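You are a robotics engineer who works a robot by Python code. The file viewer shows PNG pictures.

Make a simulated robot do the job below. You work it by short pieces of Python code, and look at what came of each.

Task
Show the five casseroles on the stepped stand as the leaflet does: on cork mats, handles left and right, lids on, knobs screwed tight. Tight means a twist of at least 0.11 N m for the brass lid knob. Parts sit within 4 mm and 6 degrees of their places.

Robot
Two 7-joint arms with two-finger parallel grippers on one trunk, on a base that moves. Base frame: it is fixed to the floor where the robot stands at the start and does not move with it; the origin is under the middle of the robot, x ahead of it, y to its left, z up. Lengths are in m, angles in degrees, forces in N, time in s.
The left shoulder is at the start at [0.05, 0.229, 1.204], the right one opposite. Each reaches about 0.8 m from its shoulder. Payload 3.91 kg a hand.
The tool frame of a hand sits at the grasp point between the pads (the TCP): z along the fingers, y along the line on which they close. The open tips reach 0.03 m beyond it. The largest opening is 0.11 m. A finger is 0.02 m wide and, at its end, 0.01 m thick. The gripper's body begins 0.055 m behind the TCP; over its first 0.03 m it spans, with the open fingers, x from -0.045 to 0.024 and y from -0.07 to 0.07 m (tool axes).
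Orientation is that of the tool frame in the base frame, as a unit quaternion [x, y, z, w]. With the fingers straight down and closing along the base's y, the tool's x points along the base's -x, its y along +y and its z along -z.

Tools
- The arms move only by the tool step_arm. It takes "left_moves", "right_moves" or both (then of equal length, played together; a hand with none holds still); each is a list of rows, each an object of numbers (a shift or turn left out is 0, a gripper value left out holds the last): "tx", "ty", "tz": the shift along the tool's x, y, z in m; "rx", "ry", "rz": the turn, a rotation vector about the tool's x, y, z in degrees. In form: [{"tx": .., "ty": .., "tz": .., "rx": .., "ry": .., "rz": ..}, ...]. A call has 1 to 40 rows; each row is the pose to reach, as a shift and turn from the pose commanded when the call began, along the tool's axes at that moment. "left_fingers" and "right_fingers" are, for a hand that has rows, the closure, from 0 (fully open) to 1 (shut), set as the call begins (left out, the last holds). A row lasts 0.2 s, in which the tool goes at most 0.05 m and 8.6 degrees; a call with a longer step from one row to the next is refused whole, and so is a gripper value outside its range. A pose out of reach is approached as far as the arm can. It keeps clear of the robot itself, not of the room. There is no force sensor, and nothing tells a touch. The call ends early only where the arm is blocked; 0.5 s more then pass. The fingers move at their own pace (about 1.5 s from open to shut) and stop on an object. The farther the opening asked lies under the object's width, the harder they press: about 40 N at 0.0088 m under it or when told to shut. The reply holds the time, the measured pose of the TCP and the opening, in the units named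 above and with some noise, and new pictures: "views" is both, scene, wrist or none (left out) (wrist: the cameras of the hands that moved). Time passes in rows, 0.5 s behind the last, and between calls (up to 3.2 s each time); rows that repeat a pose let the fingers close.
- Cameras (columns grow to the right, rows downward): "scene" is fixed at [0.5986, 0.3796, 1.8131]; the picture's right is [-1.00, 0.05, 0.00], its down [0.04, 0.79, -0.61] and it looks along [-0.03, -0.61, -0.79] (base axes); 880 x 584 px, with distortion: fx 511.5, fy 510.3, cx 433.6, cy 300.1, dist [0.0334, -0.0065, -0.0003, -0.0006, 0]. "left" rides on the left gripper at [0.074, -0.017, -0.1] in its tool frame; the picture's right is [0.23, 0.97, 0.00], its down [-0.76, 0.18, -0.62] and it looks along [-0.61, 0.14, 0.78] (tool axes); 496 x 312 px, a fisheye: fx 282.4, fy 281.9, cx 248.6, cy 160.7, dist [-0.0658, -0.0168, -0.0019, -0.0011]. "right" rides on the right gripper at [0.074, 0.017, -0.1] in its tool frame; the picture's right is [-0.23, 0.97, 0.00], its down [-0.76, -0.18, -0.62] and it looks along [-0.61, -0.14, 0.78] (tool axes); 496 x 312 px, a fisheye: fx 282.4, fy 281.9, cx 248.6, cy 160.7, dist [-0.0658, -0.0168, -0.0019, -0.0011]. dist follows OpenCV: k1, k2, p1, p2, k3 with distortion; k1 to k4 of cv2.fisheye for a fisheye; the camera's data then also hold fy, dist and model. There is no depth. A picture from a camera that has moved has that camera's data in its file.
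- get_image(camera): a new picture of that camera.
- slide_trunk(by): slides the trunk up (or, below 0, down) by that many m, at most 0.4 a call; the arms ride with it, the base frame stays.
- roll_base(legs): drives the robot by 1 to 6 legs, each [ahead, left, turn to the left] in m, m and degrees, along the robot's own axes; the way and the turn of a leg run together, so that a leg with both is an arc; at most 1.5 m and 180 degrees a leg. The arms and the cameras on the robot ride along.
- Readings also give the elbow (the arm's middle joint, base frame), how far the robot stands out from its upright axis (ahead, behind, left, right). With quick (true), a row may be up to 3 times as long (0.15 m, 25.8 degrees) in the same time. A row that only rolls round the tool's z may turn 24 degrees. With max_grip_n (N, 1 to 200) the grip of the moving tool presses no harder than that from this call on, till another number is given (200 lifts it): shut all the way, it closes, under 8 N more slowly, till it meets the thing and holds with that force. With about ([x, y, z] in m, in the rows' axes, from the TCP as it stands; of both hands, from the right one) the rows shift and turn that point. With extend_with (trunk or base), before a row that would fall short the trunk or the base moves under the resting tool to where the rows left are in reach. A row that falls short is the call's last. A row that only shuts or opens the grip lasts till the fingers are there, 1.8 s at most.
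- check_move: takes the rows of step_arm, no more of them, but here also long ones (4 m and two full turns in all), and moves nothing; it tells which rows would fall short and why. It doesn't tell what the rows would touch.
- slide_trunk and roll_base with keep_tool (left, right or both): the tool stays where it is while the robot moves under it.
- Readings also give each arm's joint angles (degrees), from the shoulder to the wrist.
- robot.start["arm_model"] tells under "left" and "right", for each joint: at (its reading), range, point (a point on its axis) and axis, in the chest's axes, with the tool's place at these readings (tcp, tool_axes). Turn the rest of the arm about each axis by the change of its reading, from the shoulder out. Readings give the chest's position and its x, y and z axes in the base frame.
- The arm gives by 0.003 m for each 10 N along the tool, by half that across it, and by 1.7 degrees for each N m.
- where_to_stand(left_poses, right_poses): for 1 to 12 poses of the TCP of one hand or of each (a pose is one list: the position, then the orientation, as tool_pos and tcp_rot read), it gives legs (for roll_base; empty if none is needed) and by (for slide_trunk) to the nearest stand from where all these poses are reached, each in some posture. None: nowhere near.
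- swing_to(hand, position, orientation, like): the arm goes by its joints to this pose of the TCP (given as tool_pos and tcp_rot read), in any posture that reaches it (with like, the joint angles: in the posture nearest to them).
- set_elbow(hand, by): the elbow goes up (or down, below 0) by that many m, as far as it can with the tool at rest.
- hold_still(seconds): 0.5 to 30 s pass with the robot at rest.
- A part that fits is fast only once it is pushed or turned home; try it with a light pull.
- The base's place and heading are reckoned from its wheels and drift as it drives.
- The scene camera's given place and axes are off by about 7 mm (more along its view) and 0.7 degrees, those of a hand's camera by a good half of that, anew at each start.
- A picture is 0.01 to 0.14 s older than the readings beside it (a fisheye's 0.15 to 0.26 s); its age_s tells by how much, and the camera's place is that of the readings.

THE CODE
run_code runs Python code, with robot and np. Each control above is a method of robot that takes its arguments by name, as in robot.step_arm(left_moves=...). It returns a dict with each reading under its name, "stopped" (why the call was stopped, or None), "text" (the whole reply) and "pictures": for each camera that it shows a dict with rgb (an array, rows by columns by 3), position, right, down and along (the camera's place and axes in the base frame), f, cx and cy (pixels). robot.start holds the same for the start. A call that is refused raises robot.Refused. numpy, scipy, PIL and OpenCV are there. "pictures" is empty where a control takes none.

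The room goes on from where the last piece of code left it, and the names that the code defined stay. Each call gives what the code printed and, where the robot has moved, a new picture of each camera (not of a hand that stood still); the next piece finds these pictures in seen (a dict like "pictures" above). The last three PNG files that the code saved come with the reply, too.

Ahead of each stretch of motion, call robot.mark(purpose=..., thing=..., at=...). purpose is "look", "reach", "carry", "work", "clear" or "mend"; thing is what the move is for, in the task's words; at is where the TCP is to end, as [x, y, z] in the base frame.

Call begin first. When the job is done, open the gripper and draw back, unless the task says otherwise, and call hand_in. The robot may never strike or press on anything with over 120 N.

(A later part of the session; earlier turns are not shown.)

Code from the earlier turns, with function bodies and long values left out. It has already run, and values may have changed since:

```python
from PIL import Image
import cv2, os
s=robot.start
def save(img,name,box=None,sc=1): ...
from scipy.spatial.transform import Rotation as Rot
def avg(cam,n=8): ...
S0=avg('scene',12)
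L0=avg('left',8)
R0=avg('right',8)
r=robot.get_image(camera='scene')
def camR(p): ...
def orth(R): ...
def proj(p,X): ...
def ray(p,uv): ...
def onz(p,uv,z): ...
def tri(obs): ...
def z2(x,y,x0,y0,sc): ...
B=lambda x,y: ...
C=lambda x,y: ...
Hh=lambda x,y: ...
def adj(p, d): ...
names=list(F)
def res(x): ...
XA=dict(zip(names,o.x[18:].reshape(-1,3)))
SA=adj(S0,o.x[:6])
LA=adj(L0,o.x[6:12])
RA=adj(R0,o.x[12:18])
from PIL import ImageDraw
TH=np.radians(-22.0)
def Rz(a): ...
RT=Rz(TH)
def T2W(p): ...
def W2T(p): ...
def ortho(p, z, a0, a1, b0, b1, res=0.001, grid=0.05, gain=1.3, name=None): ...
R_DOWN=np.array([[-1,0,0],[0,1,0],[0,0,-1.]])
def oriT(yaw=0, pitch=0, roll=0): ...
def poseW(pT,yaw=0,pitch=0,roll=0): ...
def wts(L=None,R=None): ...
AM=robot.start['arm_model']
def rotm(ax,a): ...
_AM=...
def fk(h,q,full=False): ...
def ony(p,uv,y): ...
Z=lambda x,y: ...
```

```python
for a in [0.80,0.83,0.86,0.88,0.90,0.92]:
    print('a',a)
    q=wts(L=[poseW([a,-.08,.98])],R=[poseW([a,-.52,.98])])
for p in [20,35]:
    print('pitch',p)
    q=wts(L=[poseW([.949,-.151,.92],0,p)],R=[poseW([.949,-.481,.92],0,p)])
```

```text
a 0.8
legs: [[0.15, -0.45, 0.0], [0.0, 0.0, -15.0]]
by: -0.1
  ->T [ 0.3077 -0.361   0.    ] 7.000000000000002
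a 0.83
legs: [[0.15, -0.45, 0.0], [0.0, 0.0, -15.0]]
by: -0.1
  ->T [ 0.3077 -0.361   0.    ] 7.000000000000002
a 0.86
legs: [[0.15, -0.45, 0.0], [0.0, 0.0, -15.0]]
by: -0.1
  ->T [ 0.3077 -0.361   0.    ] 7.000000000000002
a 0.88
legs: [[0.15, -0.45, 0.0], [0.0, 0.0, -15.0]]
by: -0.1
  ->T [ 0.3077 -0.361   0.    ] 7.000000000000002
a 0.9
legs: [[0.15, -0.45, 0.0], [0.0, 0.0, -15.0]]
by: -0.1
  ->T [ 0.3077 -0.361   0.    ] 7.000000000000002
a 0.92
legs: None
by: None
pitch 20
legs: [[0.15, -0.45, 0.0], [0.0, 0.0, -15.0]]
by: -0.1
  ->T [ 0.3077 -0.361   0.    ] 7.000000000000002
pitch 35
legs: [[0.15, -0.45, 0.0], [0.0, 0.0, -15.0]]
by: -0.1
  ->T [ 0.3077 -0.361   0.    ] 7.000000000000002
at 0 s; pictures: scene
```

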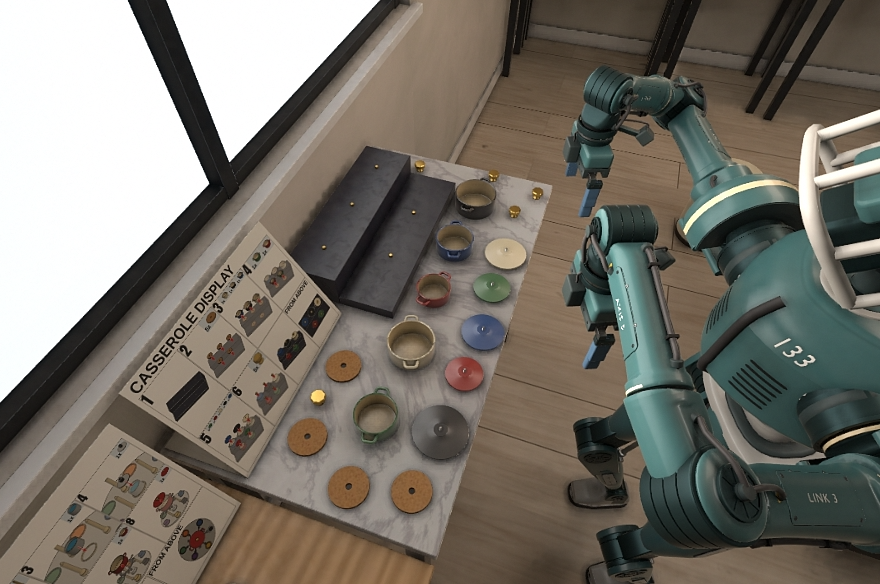

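```python
UL,UM,UR,LL,LR=[.949,-.151],[.949,-.316],[.949,-.481],[.809,-.23],[.809,-.399]
P3=lambda p,z:[p[0],p[1],z]
mats=[[.551,.301],[.668,.333],[.7915,.269],[.793,.094]]
print('A'); q=wts(L=[poseW(P3(m,.831)) for m in mats]+[poseW(P3(UL,.92)),poseW(P3(UM,.92)),poseW(P3(UM,.98)),poseW(P3(LL,.86)),poseW(P3(LR,.86))])
print('A+UR'); q=wts(L=[poseW(P3(m,.831)) for m in mats]+[poseW(P3(UL,.92)),poseW(P3(UM,.92)),poseW(P3(UR,.98)),poseW(P3(LL,.86)),poseW(P3(LR,.86))])
print('A+pots'); q=wts(L=[poseW(P3(m,.831)) for m in mats]+[poseW(P3(UL,.92)),poseW(P3(UM,.98)),poseW([.62,-.345,.86],-90),poseW([.615,-.515,.86],-90),poseW([.61,0,.86],-90),poseW([.9,-.481,.96],-90)])
print('B'); q=wts(R=[poseW([.97,-.63,.831]),poseW(P3(UR,.98))])
print('B+pots'); q=wts(R=[poseW([.97,-.63,.831]),poseW(P3(UR,.98)),poseW([.62,-.345,.86],90),poseW([.615,-.515,.86],90),poseW([.61,0,.86],90),poseW([.9,-.151,.96],90)])
print('B+lids'); q=wts(R=[poseW([.523,-.095,.845]),poseW([.532,.026,.845]),poseW([.539,-.233,.845]),poseW(P3(UL,1.0)),poseW(P3(LL,.93))])
print('L UM only'); q=wts(L=[poseW(P3(UM,.98))],R=[poseW([.6,-.55,.9])])
print('R UM only'); q=wts(R=[poseW(P3(UM,.98))],L=[poseW([.6,-.05,.9])])
# where is the fifth mat
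save(R0['rgb'],'a.png',(60,170,130,240),12)
print(W2T(onz(RA,[[88,217],[90,213],[88,221]],0.805)))
```

```text
A
legs: [[0.15, -0.225, 0.0], [0.0, 0.0, -90.0]]
by: -0.1
  ->T [ 0.2234 -0.1524  0.    ] -68.0
A+UR
legs: [[0.15, -0.3, 0.0], [0.0, 0.0, -90.0]]
by: -0.1
  ->T [ 0.2515 -0.222   0.    ] -68.0
A+pots
legs: [[0.15, -0.3, 0.0], [0.0, 0.0, -90.0]]
by: -0.3
  ->T [ 0.2515 -0.222   0.    ] -68.0
B
legs: [[0.075, -0.45, 0.0], [0.0, 0.0, 30.0]]
by: -0.1
  ->T [ 0.2381 -0.3891  0.    ] 52.0
B+pots
legs: None
by: None
B+lids
legs: [[0.075, -0.225, 0.0], [0.0, 0.0, 60.0]]
by: 0.0
  ->T [ 0.1538 -0.1805  0.    ] 82.0
L UM only
legs: [[0.15, -0.3, 0.0], [0.0, 0.0, -60.0]]
by: -0.1
  ->T [ 0.2515 -0.222   0.    ] -37.99999999999999
R UM only
legs: [[0.15, -0.3, 0.0], [0.0, 0.0, 15.0]]
by: -0.1
  ->T [ 0.2515 -0.222   0.    ] 37.0
[[ 0.988  -0.6574  0.805 ]
 [ 0.9643 -0.6426  0.805 ]
 [ 1.0101 -0.6644  0.805 ]]
at 0 s; pictures: scene, a.png
```

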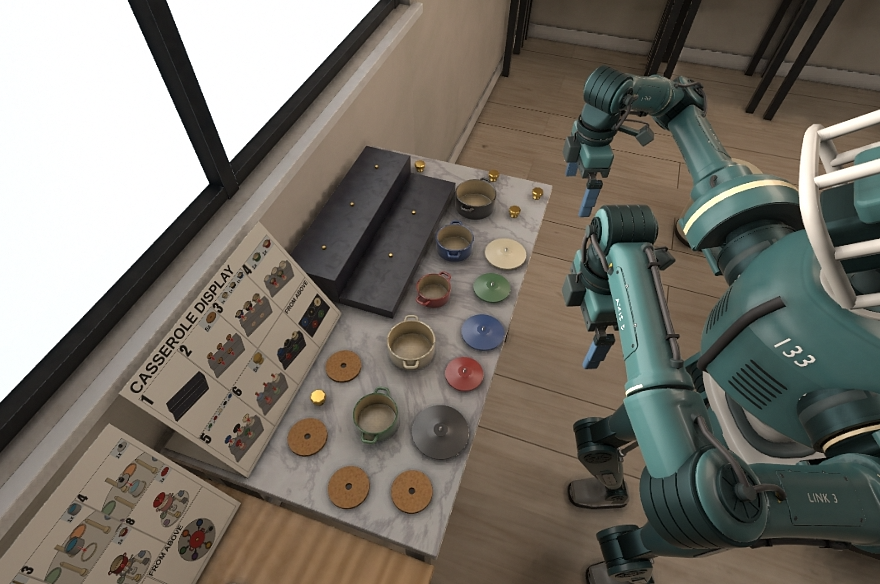

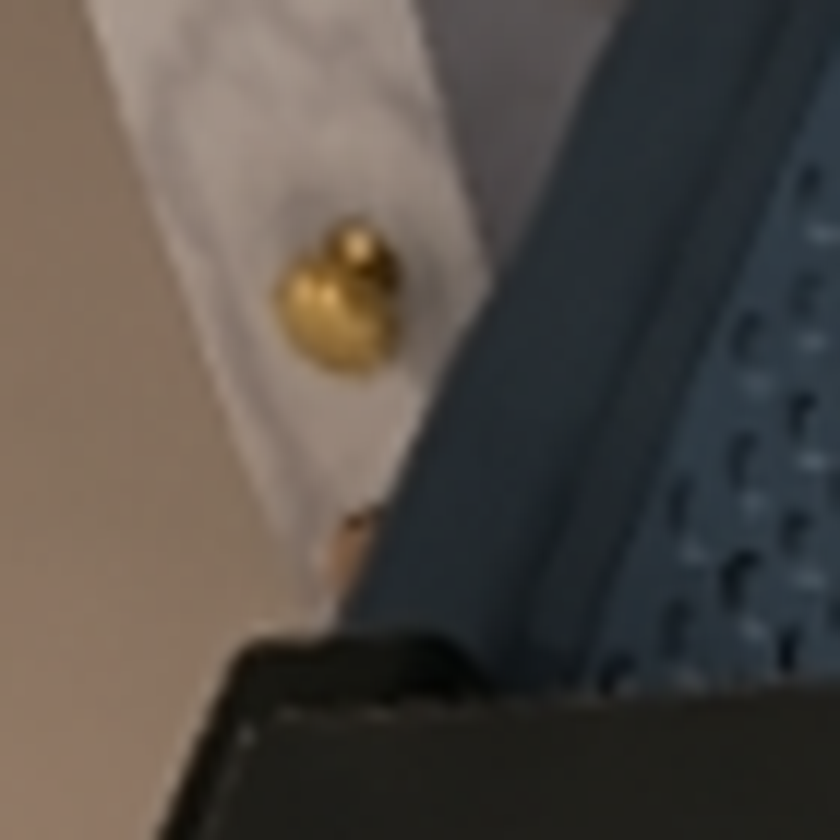

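```python
def probe(x,y,hd,rr=0.565):
    # poses that only this stand reaches with both hands
    out={}
    for h,sg in (('L',1),('R',-1)):
        sh=np.array([x,y,0])+Rz(np.radians(hd))@np.array([.05,.229*sg,0]); ps=[]
        for an in (-25,0,45,80):
            p=sh+Rz(np.radians(hd+an*sg))@np.array([rr,0,0]); p[2]=1.0
            ps.append(list(map(float,np.r_[p,Rot.from_matrix(Rz(np.radians(hd+an*sg))@R_DOWN).as_quat()])))
        out[h]=ps
    print('probe a0=%.3f hd=%d'%(W2T([x,y,0])[0],hd+22),(x,y,hd))
    return wts(**out)
for x,y in [(.15,-.375),(.15,-.45),(.225,-.3)]:
    for hd in (-60,-45,0,15):
        probe(x,y,hd)
```

```text
probe a0=0.280 hd=-38 (0.15, -0.375, -60)
legs: None
by: None
probe a0=0.280 hd=-23 (0.15, -0.375, -45)
legs: None
by: None
probe a0=0.280 hd=22 (0.15, -0.375, 0)
legs: None
by: None
probe a0=0.280 hd=37 (0.15, -0.375, 15)
legs: None
by: None
probe a0=0.308 hd=-38 (0.15, -0.45, -60)
legs: None
by: None
probe a0=0.308 hd=-23 (0.15, -0.45, -45)
legs: None
by: None
probe a0=0.308 hd=22 (0.15, -0.45, 0)
legs: None
by: None
probe a0=0.308 hd=37 (0.15, -0.45, 15)
legs: None
by: None
probe a0=0.321 hd=-38 (0.225, -0.3, -60)
legs: None
by: None
probe a0=0.321 hd=-23 (0.225, -0.3, -45)
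legs: None
by: None
probe a0=0.321 hd=22 (0.225, -0.3, 0)
legs: None
by: None
probe a0=0.321 hd=37 (0.225, -0.3, 15)
legs: None
by: None
at 0 s; pictures: scene
```

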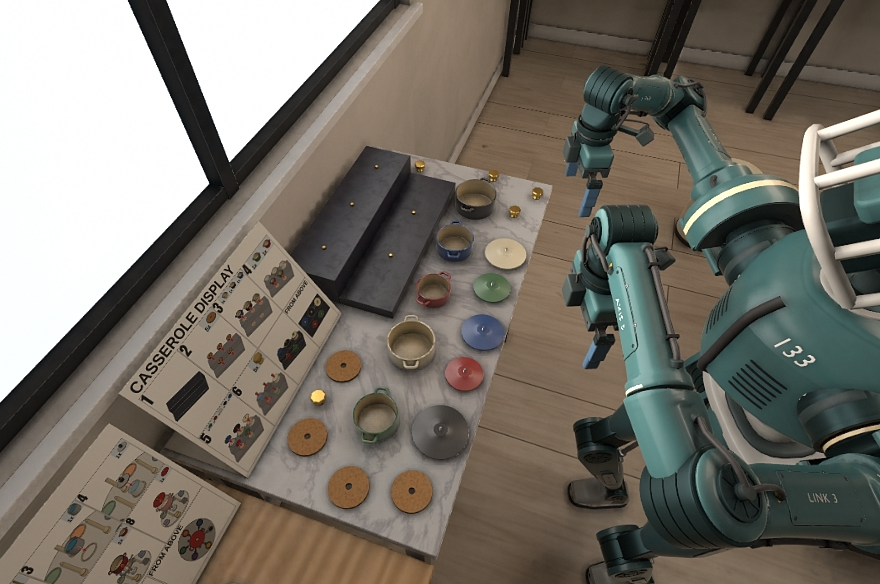

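```python
probe(.15,-.3,-60); probe(.15,-.3,-60,.53)
for x,y in [(.15,-.375),(.15,-.45)]:
    for hd in (-75,-60,-45,0,15):
        probe(x,y,hd,.53)
```

```text
probe a0=0.251 hd=-38 (0.15, -0.3, -60)
legs: [[0.15, -0.3, 0.0], [0.0, 0.0, -60.0]]
by: -0.1
  ->T [ 0.2515 -0.222   0.    ] -37.99999999999999
probe a0=0.251 hd=-38 (0.15, -0.3, -60)
legs: [[0.15, -0.3, 0.0], [0.0, 0.0, -60.0]]
by: -0.1
  ->T [ 0.2515 -0.222   0.    ] -37.99999999999999
probe a0=0.280 hd=-53 (0.15, -0.375, -75)
legs: None
by: None
probe a0=0.280 hd=-38 (0.15, -0.375, -60)
legs: None
by: None
probe a0=0.280 hd=-23 (0.15, -0.375, -45)
legs: None
by: None
probe a0=0.280 hd=22 (0.15, -0.375, 0)
legs: [[0.15, -0.375, 0.0]]
by: -0.2
  ->T [ 0.2796 -0.2915  0.    ] 22.0
probe a0=0.280 hd=37 (0.15, -0.375, 15)
legs: None
by: None
probe a0=0.308 hd=-53 (0.15, -0.45, -75)
legs: None
by: None
probe a0=0.308 hd=-38 (0.15, -0.45, -60)
legs: None
by: None
probe a0=0.308 hd=-23 (0.15, -0.45, -45)
legs: None
by: None
probe a0=0.308 hd=22 (0.15, -0.45, 0)
legs: None
by: None
probe a0=0.308 hd=37 (0.15, -0.45, 15)
legs: None
by: None
at 0 s; pictures: scene
```

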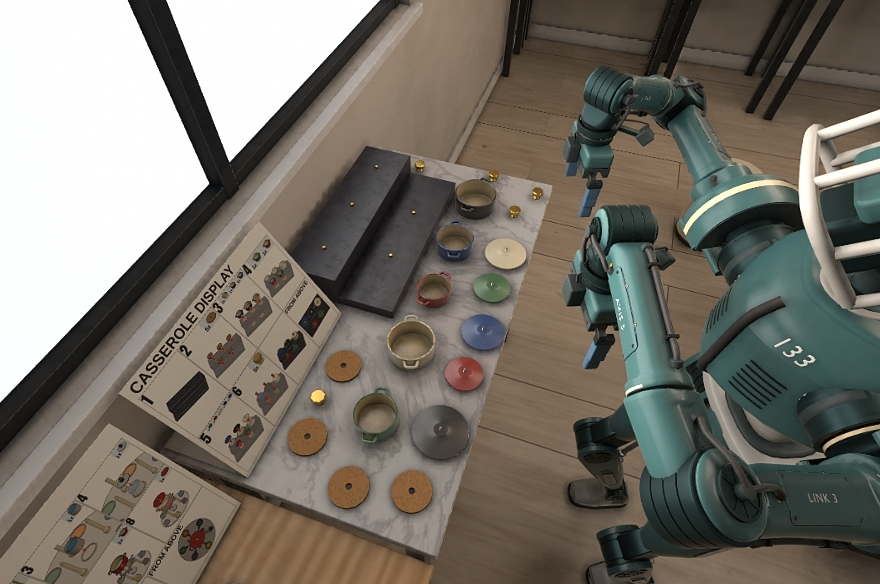

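```python
def onT(p,uv,ax,val):
    d=W2T(ray(p,uv)); c=W2T(p['position']); t=(val-c[ax])/d[:,ax]; return c+d*t[:,None]
bl=onT(SA,[[248,477.5],[341.5,314]],2,0.803); print(bl)
print(onT(SA,[119.5,393.5],1,bl[0,1]),onT(SA,[259,221.5],1,bl[1,1]))
print('stand upper corners',onT(SA,[B(345,64),B(521,105),B(219,601)],2,0.888))
print('stand lower corners',onT(SA,[B(701,213),B(450,730),B(238,676),B(524,172)],2,0.826))
print('floor/wall',onT(SA,[[450,165],[503,68],[480,110]],2,0.0))
save(S0['rgb'],'a.png',(150,0,540,290),3.4)
print(SA['position'],W2T(SA['position']))
```

```text
[[ 0.861   0.3804  0.803 ]
 [ 0.8596 -0.0355  0.803 ]]
[[1.0076 0.3804 1.0654]] [[ 1.0056 -0.0355  1.0644]]
stand upper corners [[ 1.0161 -0.5608  0.888 ]
 [ 0.8777 -0.5591  0.888 ]
 [ 0.88   -0.0679  0.888 ]]
stand lower corners [[ 0.7401 -0.5611  0.826 ]
 [ 0.7384 -0.0662  0.826 ]
 [ 0.8746 -0.0614  0.826 ]
 [ 0.8787 -0.5616  0.826 ]]
floor/wall [[ 1.0854 -1.6478  0.    ]
 [ 1.0655 -2.7361  0.    ]
 [ 1.0755 -2.2136  0.    ]]
[0.5987 0.3789 1.8121] [0.4132 0.5756 1.8121]
at 0 s; pictures: a.png
```

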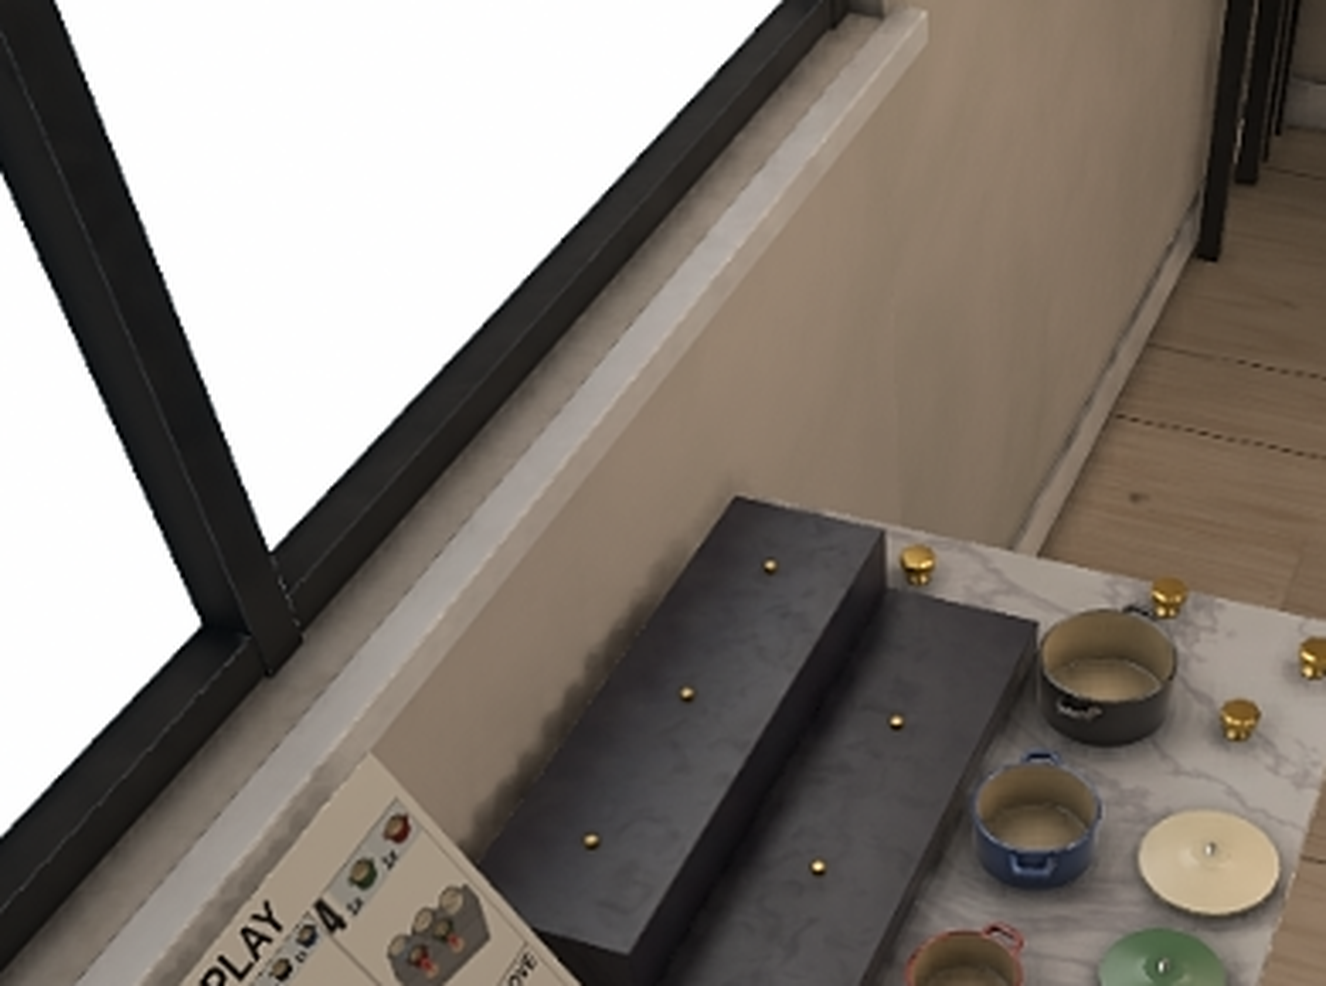

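```python
Q=lambda x,y:z2(x,y,150,0,3.4)
for a in (1.03,1.05,1.07): print(onT(SA,[Q(700,250),Q(927,12)],0,a))
def rowsfor(p0,R0_,poses):
    rows=[]
    for p,R in poses:
        t=R0_.T@(np.array(p)-p0); rv=np.degrees(Rot.from_matrix(R0_.T@R).as_rotvec())
        rows.append(dict(tx=float(t[0]),ty=float(t[1]),tz=float(t[2]),rx=float(rv[0]),ry=float(rv[1]),rz=float(rv[2])))
    return rows
def standfor(bs,hd,a0=0.255):
    h=np.radians(hd); return np.array([a0,bs+0.229*np.cos(h)-0.05*np.sin(h),hd])
def emul(st,pts,dz=0):
    # check_move for table poses as seen from stand st, with the robot still at the start
    h=np.radians(st[2]); ps=[]
    for p,yaw in pts:
        ps.append((Rz(-h)@(np.array(p)-[st[0],st[1],dz]),Rz(-h)@oriT(yaw)))
    p0=np.array(s['right_tool_pos']); R0_=Rot.from_quat(s['right_tcp_rot']).as_matrix()
    try:
        q=robot.check_move(right_moves=rowsfor(p0,R0_,ps)); print(q['text'])
    except robot.Refused as e: print('REF',e)
S1=standfor(-0.12,45); print(S1)
for dz in (0,-0.06):
  for m,t,z in ((mats[3],UM,.92),(mats[2],UL,.92),(mats[1],LR,.857),(mats[0],LL,.857)):
    emul(S1,[(P3(m,.95),45),(P3(m,.831),45),(P3(m,.95),45),(P3(t,.98),0),(P3(t,z),0)],dz)
```

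```text
[[ 1.03   -0.5798  1.0956]
 [ 1.03   -1.0934  1.0622]]
[[ 1.05   -0.6173  1.0723]
 [ 1.05   -1.1475  1.0379]]
[[ 1.07   -0.6547  1.0491]
 [ 1.07   -1.2016  1.0136]]
[ 0.255   0.0066 45.    ]
every row is in reach
right hand would fall short: row 1, 2, 3, 4 (row 1: joint 1, 2 at its end (1 is at the shoulder); short by 0.064 m and 0.0 degrees; another posture of the arm reaches the last pose; with extend_with the robot looks for a place from which the rows are in reach)
right hand would fall short: row 1, 2, 3, 4, 5 (row 1: joint 1, 2 at its end (1 is at the shoulder); short by 0.125 m and 0.0 degrees; another posture of the arm reaches the last pose; with extend_with the robot looks for a place from which the rows are in reach)
right hand would fall short: row 1, 2, 3, 4 (row 1: the arm would meet the other arm; short by 0.181 m and 0.0 degrees; another posture of the arm reaches the last pose; with extend_with the robot looks for a place from which the rows are in reach)
every row is in reach
right hand would fall short: row 1, 2, 3 (row 1: joint 1, 2 at its end (1 is at the shoulder); short by 0.041 m and 0.0 degrees; another posture of the arm reaches the last pose; with extend_with the robot looks for a place from which the rows are in reach)
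right hand would fall short: row 1, 2, 3, 4, 5 (row 1: joint 1, 2 at its end (1 is at the shoulder); short by 0.104 m and 0.0 degrees; another posture of the arm reaches the last pose; with extend_with the robot looks for a place from which the rows are in reach)
right hand would fall short: row 1, 2, 3, 4 (row 1: the arm would meet the other arm; short by 0.169 m and 0.0 degrees; another posture of the arm reaches the last pose; with extend_with the robot looks for a place from which the rows are in reach)
at 0 s; pictures: scene
```

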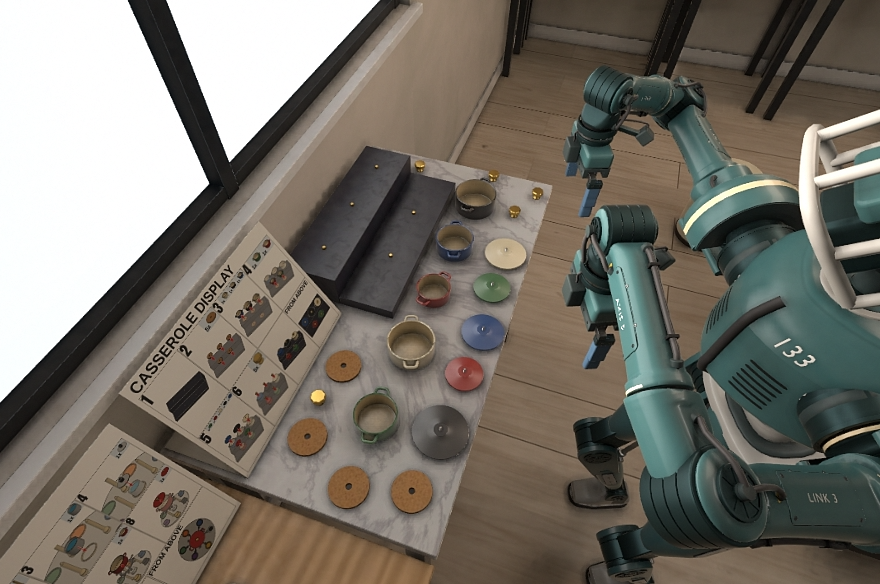

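```python
def ik(h,p,R,q0,w=None,iters=200,qref=None,null=0.0):
    m=_AM[h]; q=np.array(q0,float)
    for it in range(iters):
        pp,RR,pts,ax=fk(h,q,True)
        e=np.r_[p-pp,0.3*Rot.from_matrix(R@RR.T).as_rotvec()]
        J=np.vstack([np.cross(ax,pp-pts).T,0.3*ax.T])
        if np.linalg.norm(e)<1e-5 : break
        dq=J.T@np.linalg.solve(J@J.T+1e-4*np.eye(6),e)
        n=np.abs(dq).max()
        if n>0.2: dq*=0.2/n
        q=np.clip(q+np.degrees(dq),m['rg'][:,0],m['rg'][:,1])
    return q,np.linalg.norm(e),pts[3]
def tochest(st,p,R,zc=1.2036):
    h=np.radians(st[2]); return Rz(-h)@(np.array(p)-[st[0],st[1],zc]),Rz(-h)@R
def family(h,st,p,yaw,zc=1.2036,n=40):
    pc,Rc=tochest(st,p,oriT(yaw),zc); rng=np.random.default_rng(0); out=[]
    m=_AM[h]
    for i in range(n):
        q,e,el=ik(h,pc,Rc,rng.uniform(m['rg'][:,0],m['rg'][:,1]),iters=80)
        if e<1e-4: out.append(np.r_[q,el[2]+zc])
    out=sorted(out,key=lambda v:v[-1]); return np.round(np.array(out),2)
for p,yaw in ((P3(mats[3],.95),45),(P3(mats[1],.831),45),(P3(UM,.92),0),(P3(LL,.857),0)):
    print(p,yaw); print(family('right',S1,p,yaw))
print(q.keys() if isinstance(q,dict) else '')
```

```text
[0.793, 0.094, 0.95] 45
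[[  33.7    43.87  -22.91  103.95   55.52 -115.     29.      1.02]
 [  33.71   43.89  -22.93  103.95 -124.45  115.   -150.98    1.02]
 [  50.99   58.37  -51.34  103.95   72.09  -98.31   37.53    1.1 ]
 [  51.83   58.72  -52.49  103.95 -107.44   97.79 -142.3     1.11]
 [  58.74   60.96  -61.83  103.95 -104.13   93.69 -141.14    1.13]
 [ -66.    123.23   46.45  103.94   97.87  -64.82   40.45    1.27]
 [ 122.34   50.89 -146.55  103.95  104.67  -57.07   38.68    1.3 ]
 [ 122.61   50.63 -147.    103.94  -75.03   56.78 -141.43    1.3 ]
 [ 117.8   -23.    139.19  103.94 -111.63  -50.37  -61.67    1.33]
 [ -51.13  137.93   20.63  103.95  115.04  -47.48   34.31    1.34]
 [ 122.63  -16.94  147.    103.94   59.27   43.39  123.03    1.35]
 [ 122.63  -16.94  147.    103.94   59.27   43.39  123.03    1.35]]
[0.668, 0.333, 0.831] 45
[[  34.65  -20.58   -1.98   65.8   164.    102.23 -169.77    0.98]
 [  40.24   -2.32  -31.63   65.81 -161.39  101.77 -149.66    0.98]
 [  34.65  -23.      1.85   65.79  -20.28 -101.43    7.81    0.98]
 [  51.73    9.21  -58.42   65.81 -133.82   92.73 -135.39    1.02]
 [  63.57   13.57  -80.53   65.8  -114.64   82.14 -128.2     1.07]
 [  63.84   13.61  -81.02   65.8  -114.23   81.88 -128.08    1.07]
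 [  65.53   13.83  -84.06   65.8    68.25  -80.28   52.6     1.08]
 [  68.2    13.99  -88.8    65.8    72.12  -77.77   53.52    1.09]
 [  90.67    5.82 -131.25   65.8   110.42  -53.43   52.92    1.19]
 [  91.17    5.38 -132.34   65.79  -68.35   52.81 -127.4     1.2 ]]
[0.949, -0.316, 0.92] 0
[[  17.12   48.08   50.6    62.55   13.88 -111.05  -14.14    1.02]
 [  15.92   48.74   49.76   62.57 -164.    110.8   166.97    1.02]
 [ 168.77  114.71 -145.01   62.57   58.    -97.06    5.5     1.08]
 [  61.81   34.01   86.26   62.55  -60.12  -96.    -49.19    1.09]
 [  65.18   33.9    89.07   62.56  115.13   93.46  129.47    1.1 ]
 [ -18.9    69.64   33.28   62.57 -113.07   92.3  -172.      1.11]
 [ -21.98   71.22   33.01   62.56 -109.92   90.48 -171.29    1.11]
 [ -29.83   74.73   33.45   62.57   77.02  -86.31    9.94    1.13]
 [ -39.99   78.15   36.32   62.57   83.87  -82.08   10.66    1.15]
 [ -50.86   80.63   41.67   62.57   89.12  -78.8    10.86    1.17]
 [ -66.     82.71   51.59   62.56   94.14  -75.7    10.77    1.18]
 [  67.94   95.35  -91.45   62.58  103.13  -70.34    9.92    1.21]
 [  51.43   95.51  -77.64   62.58  105.88  -68.77    9.48    1.21]
 [  95.96   39.21  114.56   62.56 -108.26  -67.48  -52.1     1.22]
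 [  98.87   40.29  116.86   62.56   67.23   65.11  128.87    1.23]
 [ 106.11   43.37  122.5    62.55   55.27   59.49  132.35    1.25]
 [ 126.12   54.36  136.5    62.57 -164.    -49.1   -30.03    1.29]
 [ 141.58   64.    144.23   62.57  164.    -49.1   -13.05    1.29]
 [ -53.87  125.65  -43.5    62.58 -164.    -49.1   -30.02    1.29]]
[0.809, -0.23, 0.857] 0
[[ -11.45   26.56   50.12  104.57   28.57 -115.      7.5     0.94]
 [ 158.72  145.79 -134.12  104.58   41.17 -108.27   17.87    0.97]
 [ -28.84   40.29   43.57  104.58   49.42 -102.     24.29    1.  ]
 [  50.5     3.48   91.77  104.57  -51.67 -100.02  -60.2     1.01]
 [ -33.13   43.7    42.71  104.58 -126.47   98.26 -152.68    1.02]
 [ -34.6    44.85   42.48  104.58 -125.15   96.95 -151.73    1.02]
 [ -38.7    47.96   42.05  104.58   58.27  -93.31   30.67    1.04]
 [ -39.91   48.85   42.    104.58 -120.77   92.28 -148.69    1.05]
 [ -44.49   52.09   42.03  104.58 -117.42   88.36 -146.51    1.06]
 [ -45.96   53.07   42.11  104.58   63.56  -87.11   34.11    1.07]
 [ 119.66  118.71 -134.86  104.59 -108.41   76.37 -141.41    1.12]
 [  76.68    8.78  110.82  104.57  -72.02  -75.78  -73.04    1.13]
 [  69.37  106.61 -105.67  104.59   86.59  -54.22   43.25    1.22]
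 [  56.59  105.91  -96.33  104.59   89.27  -50.47   43.42    1.24]
 [ 103.29   23.38  127.61  104.57  -92.92  -45.74  -77.54    1.26]
 [ 114.5    31.84  132.92  104.57   74.38   32.49  105.86    1.3 ]
 [ 158.75   62.32  134.08  104.57  -56.67   22.06 -150.47    1.32]
 [ 146.34   55.74  137.37  104.57  -29.21   15.53 -172.      1.33]
 [ 146.34   55.74  137.37  104.57  -29.21   15.53 -172.      1.33]
 [ 145.14   55.    137.53  104.59  154.9   -15.03    4.53    1.33]
 [ 142.79   53.49  137.8   104.59  164.    -14.29   -3.26    1.33]
 [ 135.76   48.59  137.97  104.58 -164.    -14.29  -31.03    1.33]
 [ -44.24  131.42  -42.04  104.6  -164.    -14.29  -31.02    1.33]
 [ -44.24  131.42  -42.04  104.6  -164.    -14.29  -31.02    1.33]
 [ -38.49  127.37  -42.1   104.58  -10.52   14.04  172.      1.33]]
dict_keys(['stopped', 'text', 'legs', 'by', 'pictures'])
at 0 s; pictures: none, as the robot has not moved
```

```python
def standL(bs,hd,a0=0.255):
    h=np.radians(hd); return np.array([a0,bs-0.229*np.cos(h)-0.05*np.sin(h),hd])
def emulL(st,pts,dz=0):
    h=np.radians(st[2]); ps=[]
    for p,yaw in pts:
        ps.append((Rz(-h)@(np.array(p)-[st[0],st[1],dz]),Rz(-h)@oriT(yaw)))
    p0=np.array(s['left_tool_pos']); R0_=Rot.from_quat(s['left_tcp_rot']).as_matrix()
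    try:
        q=robot.check_move(left_moves=rowsfor(p0,R0_,ps)); print('  ',q['text'])
    except robot.Refused as e: print('REF',e)
S1=standL(-0.14,-42); print(S1)
via=([.75,-.15,1.05],0)
for dz in (0,-0.06):
  print('dz',dz)
  for m,t,z in ((mats[3],UM,.92),(mats[2],UL,.92),(mats[1],LR,.857),(mats[0],LL,.857)):
    y=np.degrees(np.arctan2(m[1]+.14,m[0]-.45))*.6
    emulL(S1,[via,(P3(m,.92),y),(P3(m,.831),y),(P3(m,.92),y),([.78,-.05,.99],10),(P3(t,.98),0),(P3(t,z),0)],dz)
for dz in (0,0.07):
  print('pots dz',dz)
  for m,t,z,y in (([.62,-.345],[.9,-.151],.95,-90),([.615,-.515],[.893,-.316],.95,-90),([.61,0],[.897,-.481],.95,90),([.67,-.165],LL,.88,0),([.675,.185],LR,.88,0)):
    emulL(S1,[via,(P3(m,.95),y),(P3(m,.86),y),(P3(m,.95),y),([.78,(m[1]+t[1])/2,1.01],y),(P3(t,1.0),y),(P3(t,z),y)],dz)
  print('lids dz',dz)
  for m in ([.523,-.095],[.5375,.17],[.532,.026],[.539,-.233],[.534,-.357]):
    emulL(S1,[via,([.7,m[1],.93],0),(P3(m,.90),0),(P3(m,.85),0)],dz)
for p,yaw in ((P3(mats[0],.831),45),(P3(mats[2],.831),30),(P3(UM,.92),0),([.67,-.165,.86],0)):
    print(p,yaw); f_=family('left',S1,p,yaw); print(f_[(f_[:,5]<0)&(abs(f_[:,2])<100)] if len(f_) else None)
```

```text
[  0.255   -0.2767 -42.    ]
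dz 0
   every row is in reach
   every row is in reach
   every row is in reach
   left hand would fall short: row 2 (row 2: joint 2 at its end (1 is at the shoulder); short by 0.277 m and 25.0 degrees; another posture of the arm reaches the last pose; with extend_with the robot looks for a place from which the rows are in reach)
dz -0.06
   every row is in reach
   every row is in reach
   every row is in reach
   left hand would fall short: row 2, 3, 4, 5 (row 2: joint 2, 6 at its end (1 is at the shoulder); short by 0.268 m and 24.0 degrees; another posture of the arm reaches the last pose; with extend_with the robot looks for a place from which the rows are in reach)
pots dz 0
   every row is in reach
   every row is in reach
   left hand would fall short: row 2, 4, 5 (row 2: joint 4 at its end (1 is at the shoulder); short by 0.041 m and 16.0 degrees; another posture of the arm reaches the last pose; with extend_with the robot looks for a place from which the rows are in reach)
   every row is in reach
   every row is in reach
lids dz 0
   left hand would fall short: row 3, 4 (row 3: joint 4 at its end (1 is at the shoulder); short by 0.125 m and 0.0 degrees; the last pose is in reach with the trunk moved by 0.05 m; with extend_with the robot looks for a place from which the rows are in reach)
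   every row is in reach
   left hand would fall short: row 3 (row 3: joint 2, 4 at its end (1 is at the shoulder); short by 0.023 m and 0.0 degrees; another posture of the arm reaches the last pose; with extend_with the robot looks for a place from which the rows are in reach)
   left hand would fall short: row 3, 4 (row 3: joint 4 at its end (1 is at the shoulder); short by 0.093 m and 0.0 degrees; the last pose is in reach with the trunk moved by 0.05 m; with extend_with the robot looks for a place from which the rows are in reach)
   every row is in reach
pots dz 0.07
   every row is in reach
   every row is in reach
   every row is in reach
   every row is in reach
   every row is in reach
lids dz 0.07
   left hand would fall short: row 3 (row 3: joint 4 at its end (1 is at the shoulder); short by 0.065 m and 0.0 degrees; another posture of the arm reaches the last pose; with extend_with the robot looks for a place from which the rows are in reach)
   every row is in reach
   every row is in reach
   left hand would fall short: row 3 (row 3: joint 4 at its end (1 is at the shoulder); short by 0.011 m and 0.0 degrees; another posture of the arm reaches the last pose; with extend_with the robot looks for a place from which the rows are in reach)
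   every row is in reach
[0.551, 0.301, 0.831] 45
[[ -40.53   15.37   98.43   81.29   38.58 -100.37   -5.13    0.98]
 [ 141.64   85.45   79.65   81.3  -102.09  -50.18  -75.74    1.21]]
[0.7915, 0.269, 0.831] 30
[[ -16.07   46.16   81.81   51.85   21.99  -95.59   -9.65    1.01]
 [ -27.3    47.84   73.52   51.86   38.83  -91.49   -2.65    1.03]
 [ -37.37   50.25   66.35   51.86   53.41  -86.27    2.37    1.05]
 [ -29.43   97.07  -71.97   51.9  -163.74  -45.55  -27.31    1.22]]
[0.949, -0.316, 0.92] 0
[[  46.1    20.56    9.49   62.74    7.51 -111.71   23.28    1.02]
 [  45.76   22.87    5.72   62.74   12.29 -111.3    25.82    1.02]
 [  58.24   -0.68   49.73   62.73  -42.29 -104.06   -1.92    1.05]
 [  55.39   46.45  -43.19   62.75   60.24  -95.96   47.04    1.09]]
[0.67, -0.165, 0.86] 0
[[ -23.56   23.49   22.25  134.41   32.7  -115.     43.96    0.94]
 [ -30.94   40.78   17.68  134.41   45.09 -103.07   59.49    1.  ]
 [ -54.09   76.43   20.75  134.41   59.3   -72.51   82.62    1.15]
 [  33.88   94.26  -74.39  134.42   61.7   -59.63   90.57    1.21]
 [  29.57   94.36  -70.25  134.42   61.74  -59.32   90.76    1.21]
 [ -48.74  138.92  -17.62  134.41   37.91  -17.57  142.39    1.34]]
at 0 s; pictures: scene
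```

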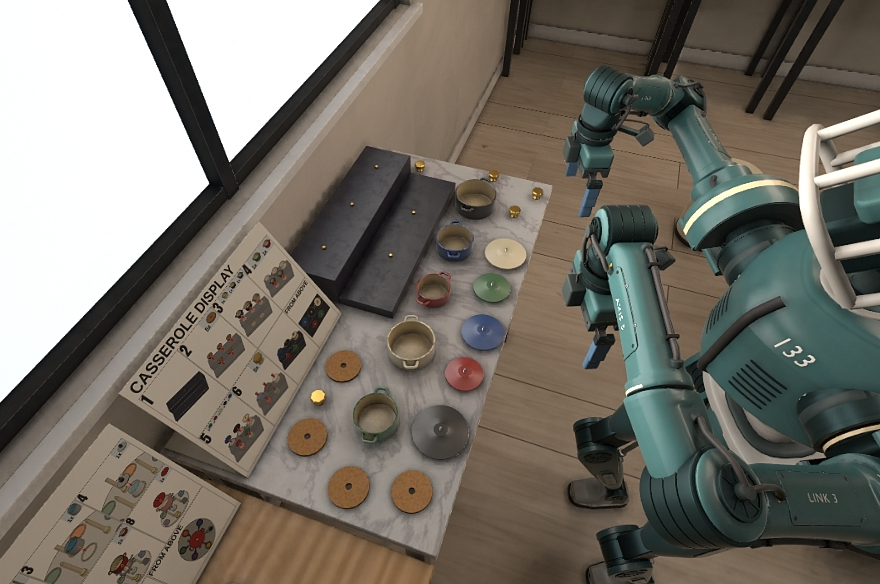

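```python
def se2(r):
    x,y,h=r['robot x, y, heading']; return np.array([x,y,h])
def legto(cur,tgt):
    # cur,tgt: x,y,heading(deg) in the base frame -> one arc leg
    d=Rz(-np.radians(cur[2]))[:2,:2]@(np.array(tgt[:2])-cur[:2]); th=np.radians(tgt[2]-cur[2])
    if abs(th)>1e-4:
        V=np.array([[np.sin(th),-(1-np.cos(th))],[1-np.cos(th),np.sin(th)]])/th; d=np.linalg.solve(V,d)
    return [float(d[0]),float(d[1]),float(np.degrees(th))]
def st2w(st): 
    p=T2W([st[0],st[1],0]); return np.array([p[0],p[1],st[2]-22])
S1=standL(-0.11,-32,0.262); print(S1)
for m,t,z in ((mats[3],UM,.92),(mats[2],UL,.92),(mats[1],LR,.857),(mats[0],LL,.857)):
    y=np.degrees(np.arctan2(m[1]+.14,m[0]-.45))*.6
    emulL(S1,[via,([.75,.1,.95],20),(P3(m,.89),y),(P3(m,.831),y),(P3(m,.89),y),([.78,-.05,.99],10),(P3(t,.98),0),(P3(t,z),0)],0)
tg=st2w(S1); mid=np.r_[tg[:2]*0.6,tg[2]]
leg=legto(np.zeros(3),mid); print(leg,mid)
robot.mark(purpose='reach',thing='cork mat',at=[float(v) for v in T2W([.793,.094,.831])])
r=robot.roll_base(legs=[leg]); print(r['text'])
cur=se2(r); leg=legto(cur,np.r_[tg[:2],cur[2]]); print(leg)
if np.hypot(*leg[:2])<0.25:
    r=robot.roll_base(legs=[leg]); print(r['text'])
print(W2T([*se2(r)[:2],0]),se2(r)[2]+22)
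```

```text
[  0.262   -0.2777 -32.    ]
   every row is in reach
   every row is in reach
   every row is in reach
   every row is in reach
[0.1776255580578767, -0.1580751982503449, -54.0] [  0.0833  -0.2134 -54.    ]
t: 2.7
left_tool_pos: [0.2392, -0.5356, 1.1858]
left_tcp_rot: [0.473, 0.881, 0.0, 0.002]
left_gripper_width: 0.1101
left_joint angles: [110.0, 7.3, -79.2, 95.2, 111.3, -100.8, 91.8]
left_elbow: [0.4808, -0.3668, 1.3132]
right_tool_pos: [-0.0822, -0.6595, 1.1676]
right_tcp_rot: [0.474, 0.88, 0.001, 0.0]
right_gripper_width: 0.1098
right_joint angles: [45.2, 93.2, -12.4, 126.1, -67.4, 114.4, -140.5]
right_elbow: [-0.336, -0.5629, 1.224]
trunk travel left (down, up): [-0.424, 0.079]
robot x, y, heading: [0.0856, -0.2169, -56.5]
stands out: [0.409, 0.295, 0.301, 0.603]
chest position: [0.0835, -0.2199, 1.2027]
chest axes: [[0.5517, -0.8341, -0.0004], [0.8341, 0.5517, 0.0009], [-0.0005, -0.0008, 1.0]]
[0.14510042628563113, -0.03213271351644833, 0.0]
t: 4.4
left_tool_pos: [0.294, -0.6764, 1.185]
left_tcp_rot: [0.473, 0.881, 0.0, 0.001]
left_gripper_width: 0.1101
left_joint angles: [109.9, 7.4, -79.2, 95.2, 111.3, -100.8, 91.8]
left_elbow: [0.533, -0.503, 1.3135]
right_tool_pos: [-0.0278, -0.7995, 1.166]
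right_tcp_rot: [0.474, 0.88, 0.0, -0.001]
right_gripper_width: 0.1098
right_joint angles: [45.1, 93.1, -12.4, 126.1, -67.4, 114.5, -140.5]
right_elbow: [-0.2805, -0.7007, 1.2278]
trunk travel left (down, up): [-0.424, 0.079]
robot x, y, heading: [0.1348, -0.3597, -56.4]
stands out: [0.409, 0.295, 0.302, 0.603]
chest position: [0.138, -0.3591, 1.2037]
chest axes: [[0.5525, -0.8335, -0.0007], [0.8335, 0.5525, 0.0003], [0.0001, -0.0007, 1.0]]
[ 0.2597 -0.283   0.    ] -34.4
at 4 s; pictures: scene, right, left
```

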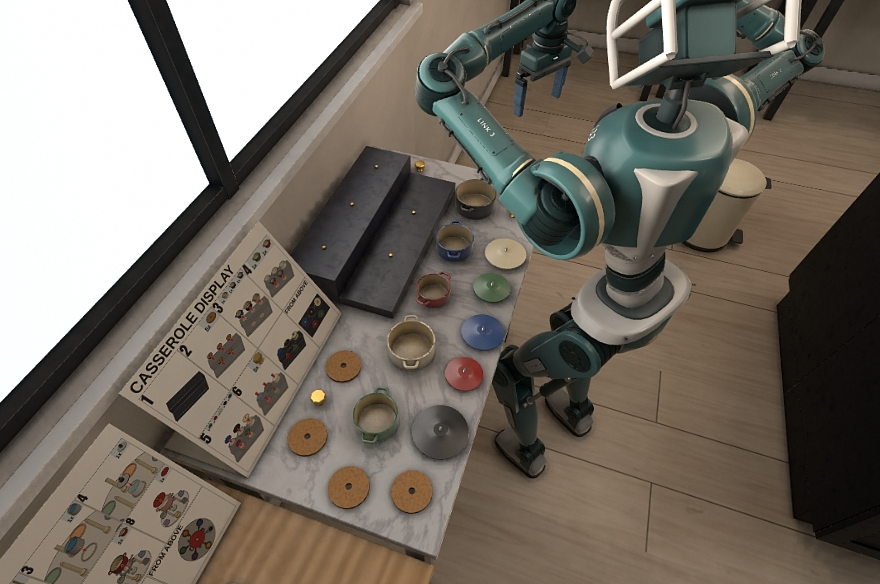

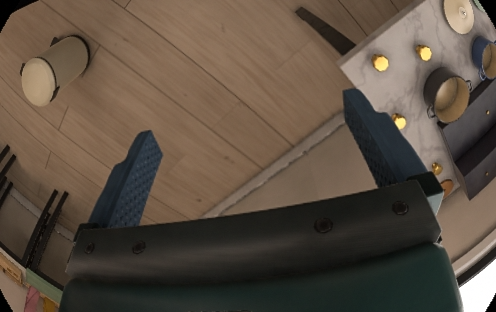

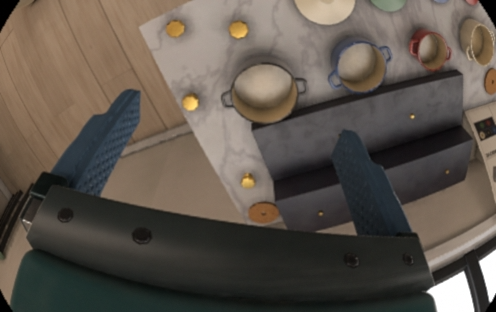

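```python
def mount(sg):
    ya,ti=np.radians(13.07),np.radians(38.46)
    right=np.array([sg*np.sin(ya),np.cos(ya),0]); along=np.array([-np.cos(ya)*np.sin(ti),sg*np.sin(ya)*np.sin(ti),np.cos(ti)])
    return np.array([0.0743,-sg*0.01725,-0.1]),np.array([right,np.cross(along,right),along]).T
MNT={'left':mount(1),'right':mount(-1)}
print(MNT)
def tcp_of(p,h='left'):
    t,Rm=MNT[h]; Rc=orth(camR(p)).T; R=Rc@Rm.T; return p['position']-R@t,R
STAND=1
VIEWS={}
def view(name,cam='left',n=6):
    v=avg(cam,n); v['cam']=cam; v['stand']=STAND; VIEWS[name]=v; return v
for nm,v,c in (('S0',S0,'scene'),('L0',L0,'left'),('R0',R0,'right')):
    v['cam']=c; v['stand']=0; VIEWS[nm]=v
L1=view('L1',n=10); R1=view('R1','right',10)
print(tcp_of(L0),tcp_of(R0,'right'),tcp_of(L1))
ps=np.array([robot.get_image(camera='left')['pictures']['left']['position'] for i in range(10)]); print(ps.std(0))
save(L1['rgb'],'a.png',None,3); save(R1['rgb'],'b.png',(320,0,496,230),5)
```

```text
{'left': (array([ 0.0743, -0.0173, -0.1   ]), array([[ 0.2261, -0.7628, -0.6059],
       [ 0.9741,  0.1771,  0.1407],
       [ 0.    , -0.622 ,  0.783 ]])), 'right': (array([ 0.0743,  0.0173, -0.1   ]), array([[-0.2261, -0.7628, -0.6059],
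       [ 0.9741, -0.1771, -0.1407],
       [ 0.    , -0.622 ,  0.783 ]]))}
(array([ 0.3502, -0.0454,  1.1856]), array([[-1.    , -0.0014,  0.0007],
       [-0.0014,  1.    , -0.0012],
       [-0.0007, -0.0012, -1.    ]])) (array([ 0.2758, -0.3798,  1.1681]), array([[-1.    ,  0.0021, -0.0002],
       [ 0.0021,  1.    ,  0.0015],
       [ 0.0002,  0.0015, -1.    ]])) (array([ 0.2952, -0.6772,  1.1855]), array([[-0.5532,  0.833 ,  0.0011],
       [ 0.833 ,  0.5532, -0.0011],
       [-0.0015,  0.0003, -1.    ]]))
[0. 0. 0.]
at 4 s; pictures: a.png, b.png
```

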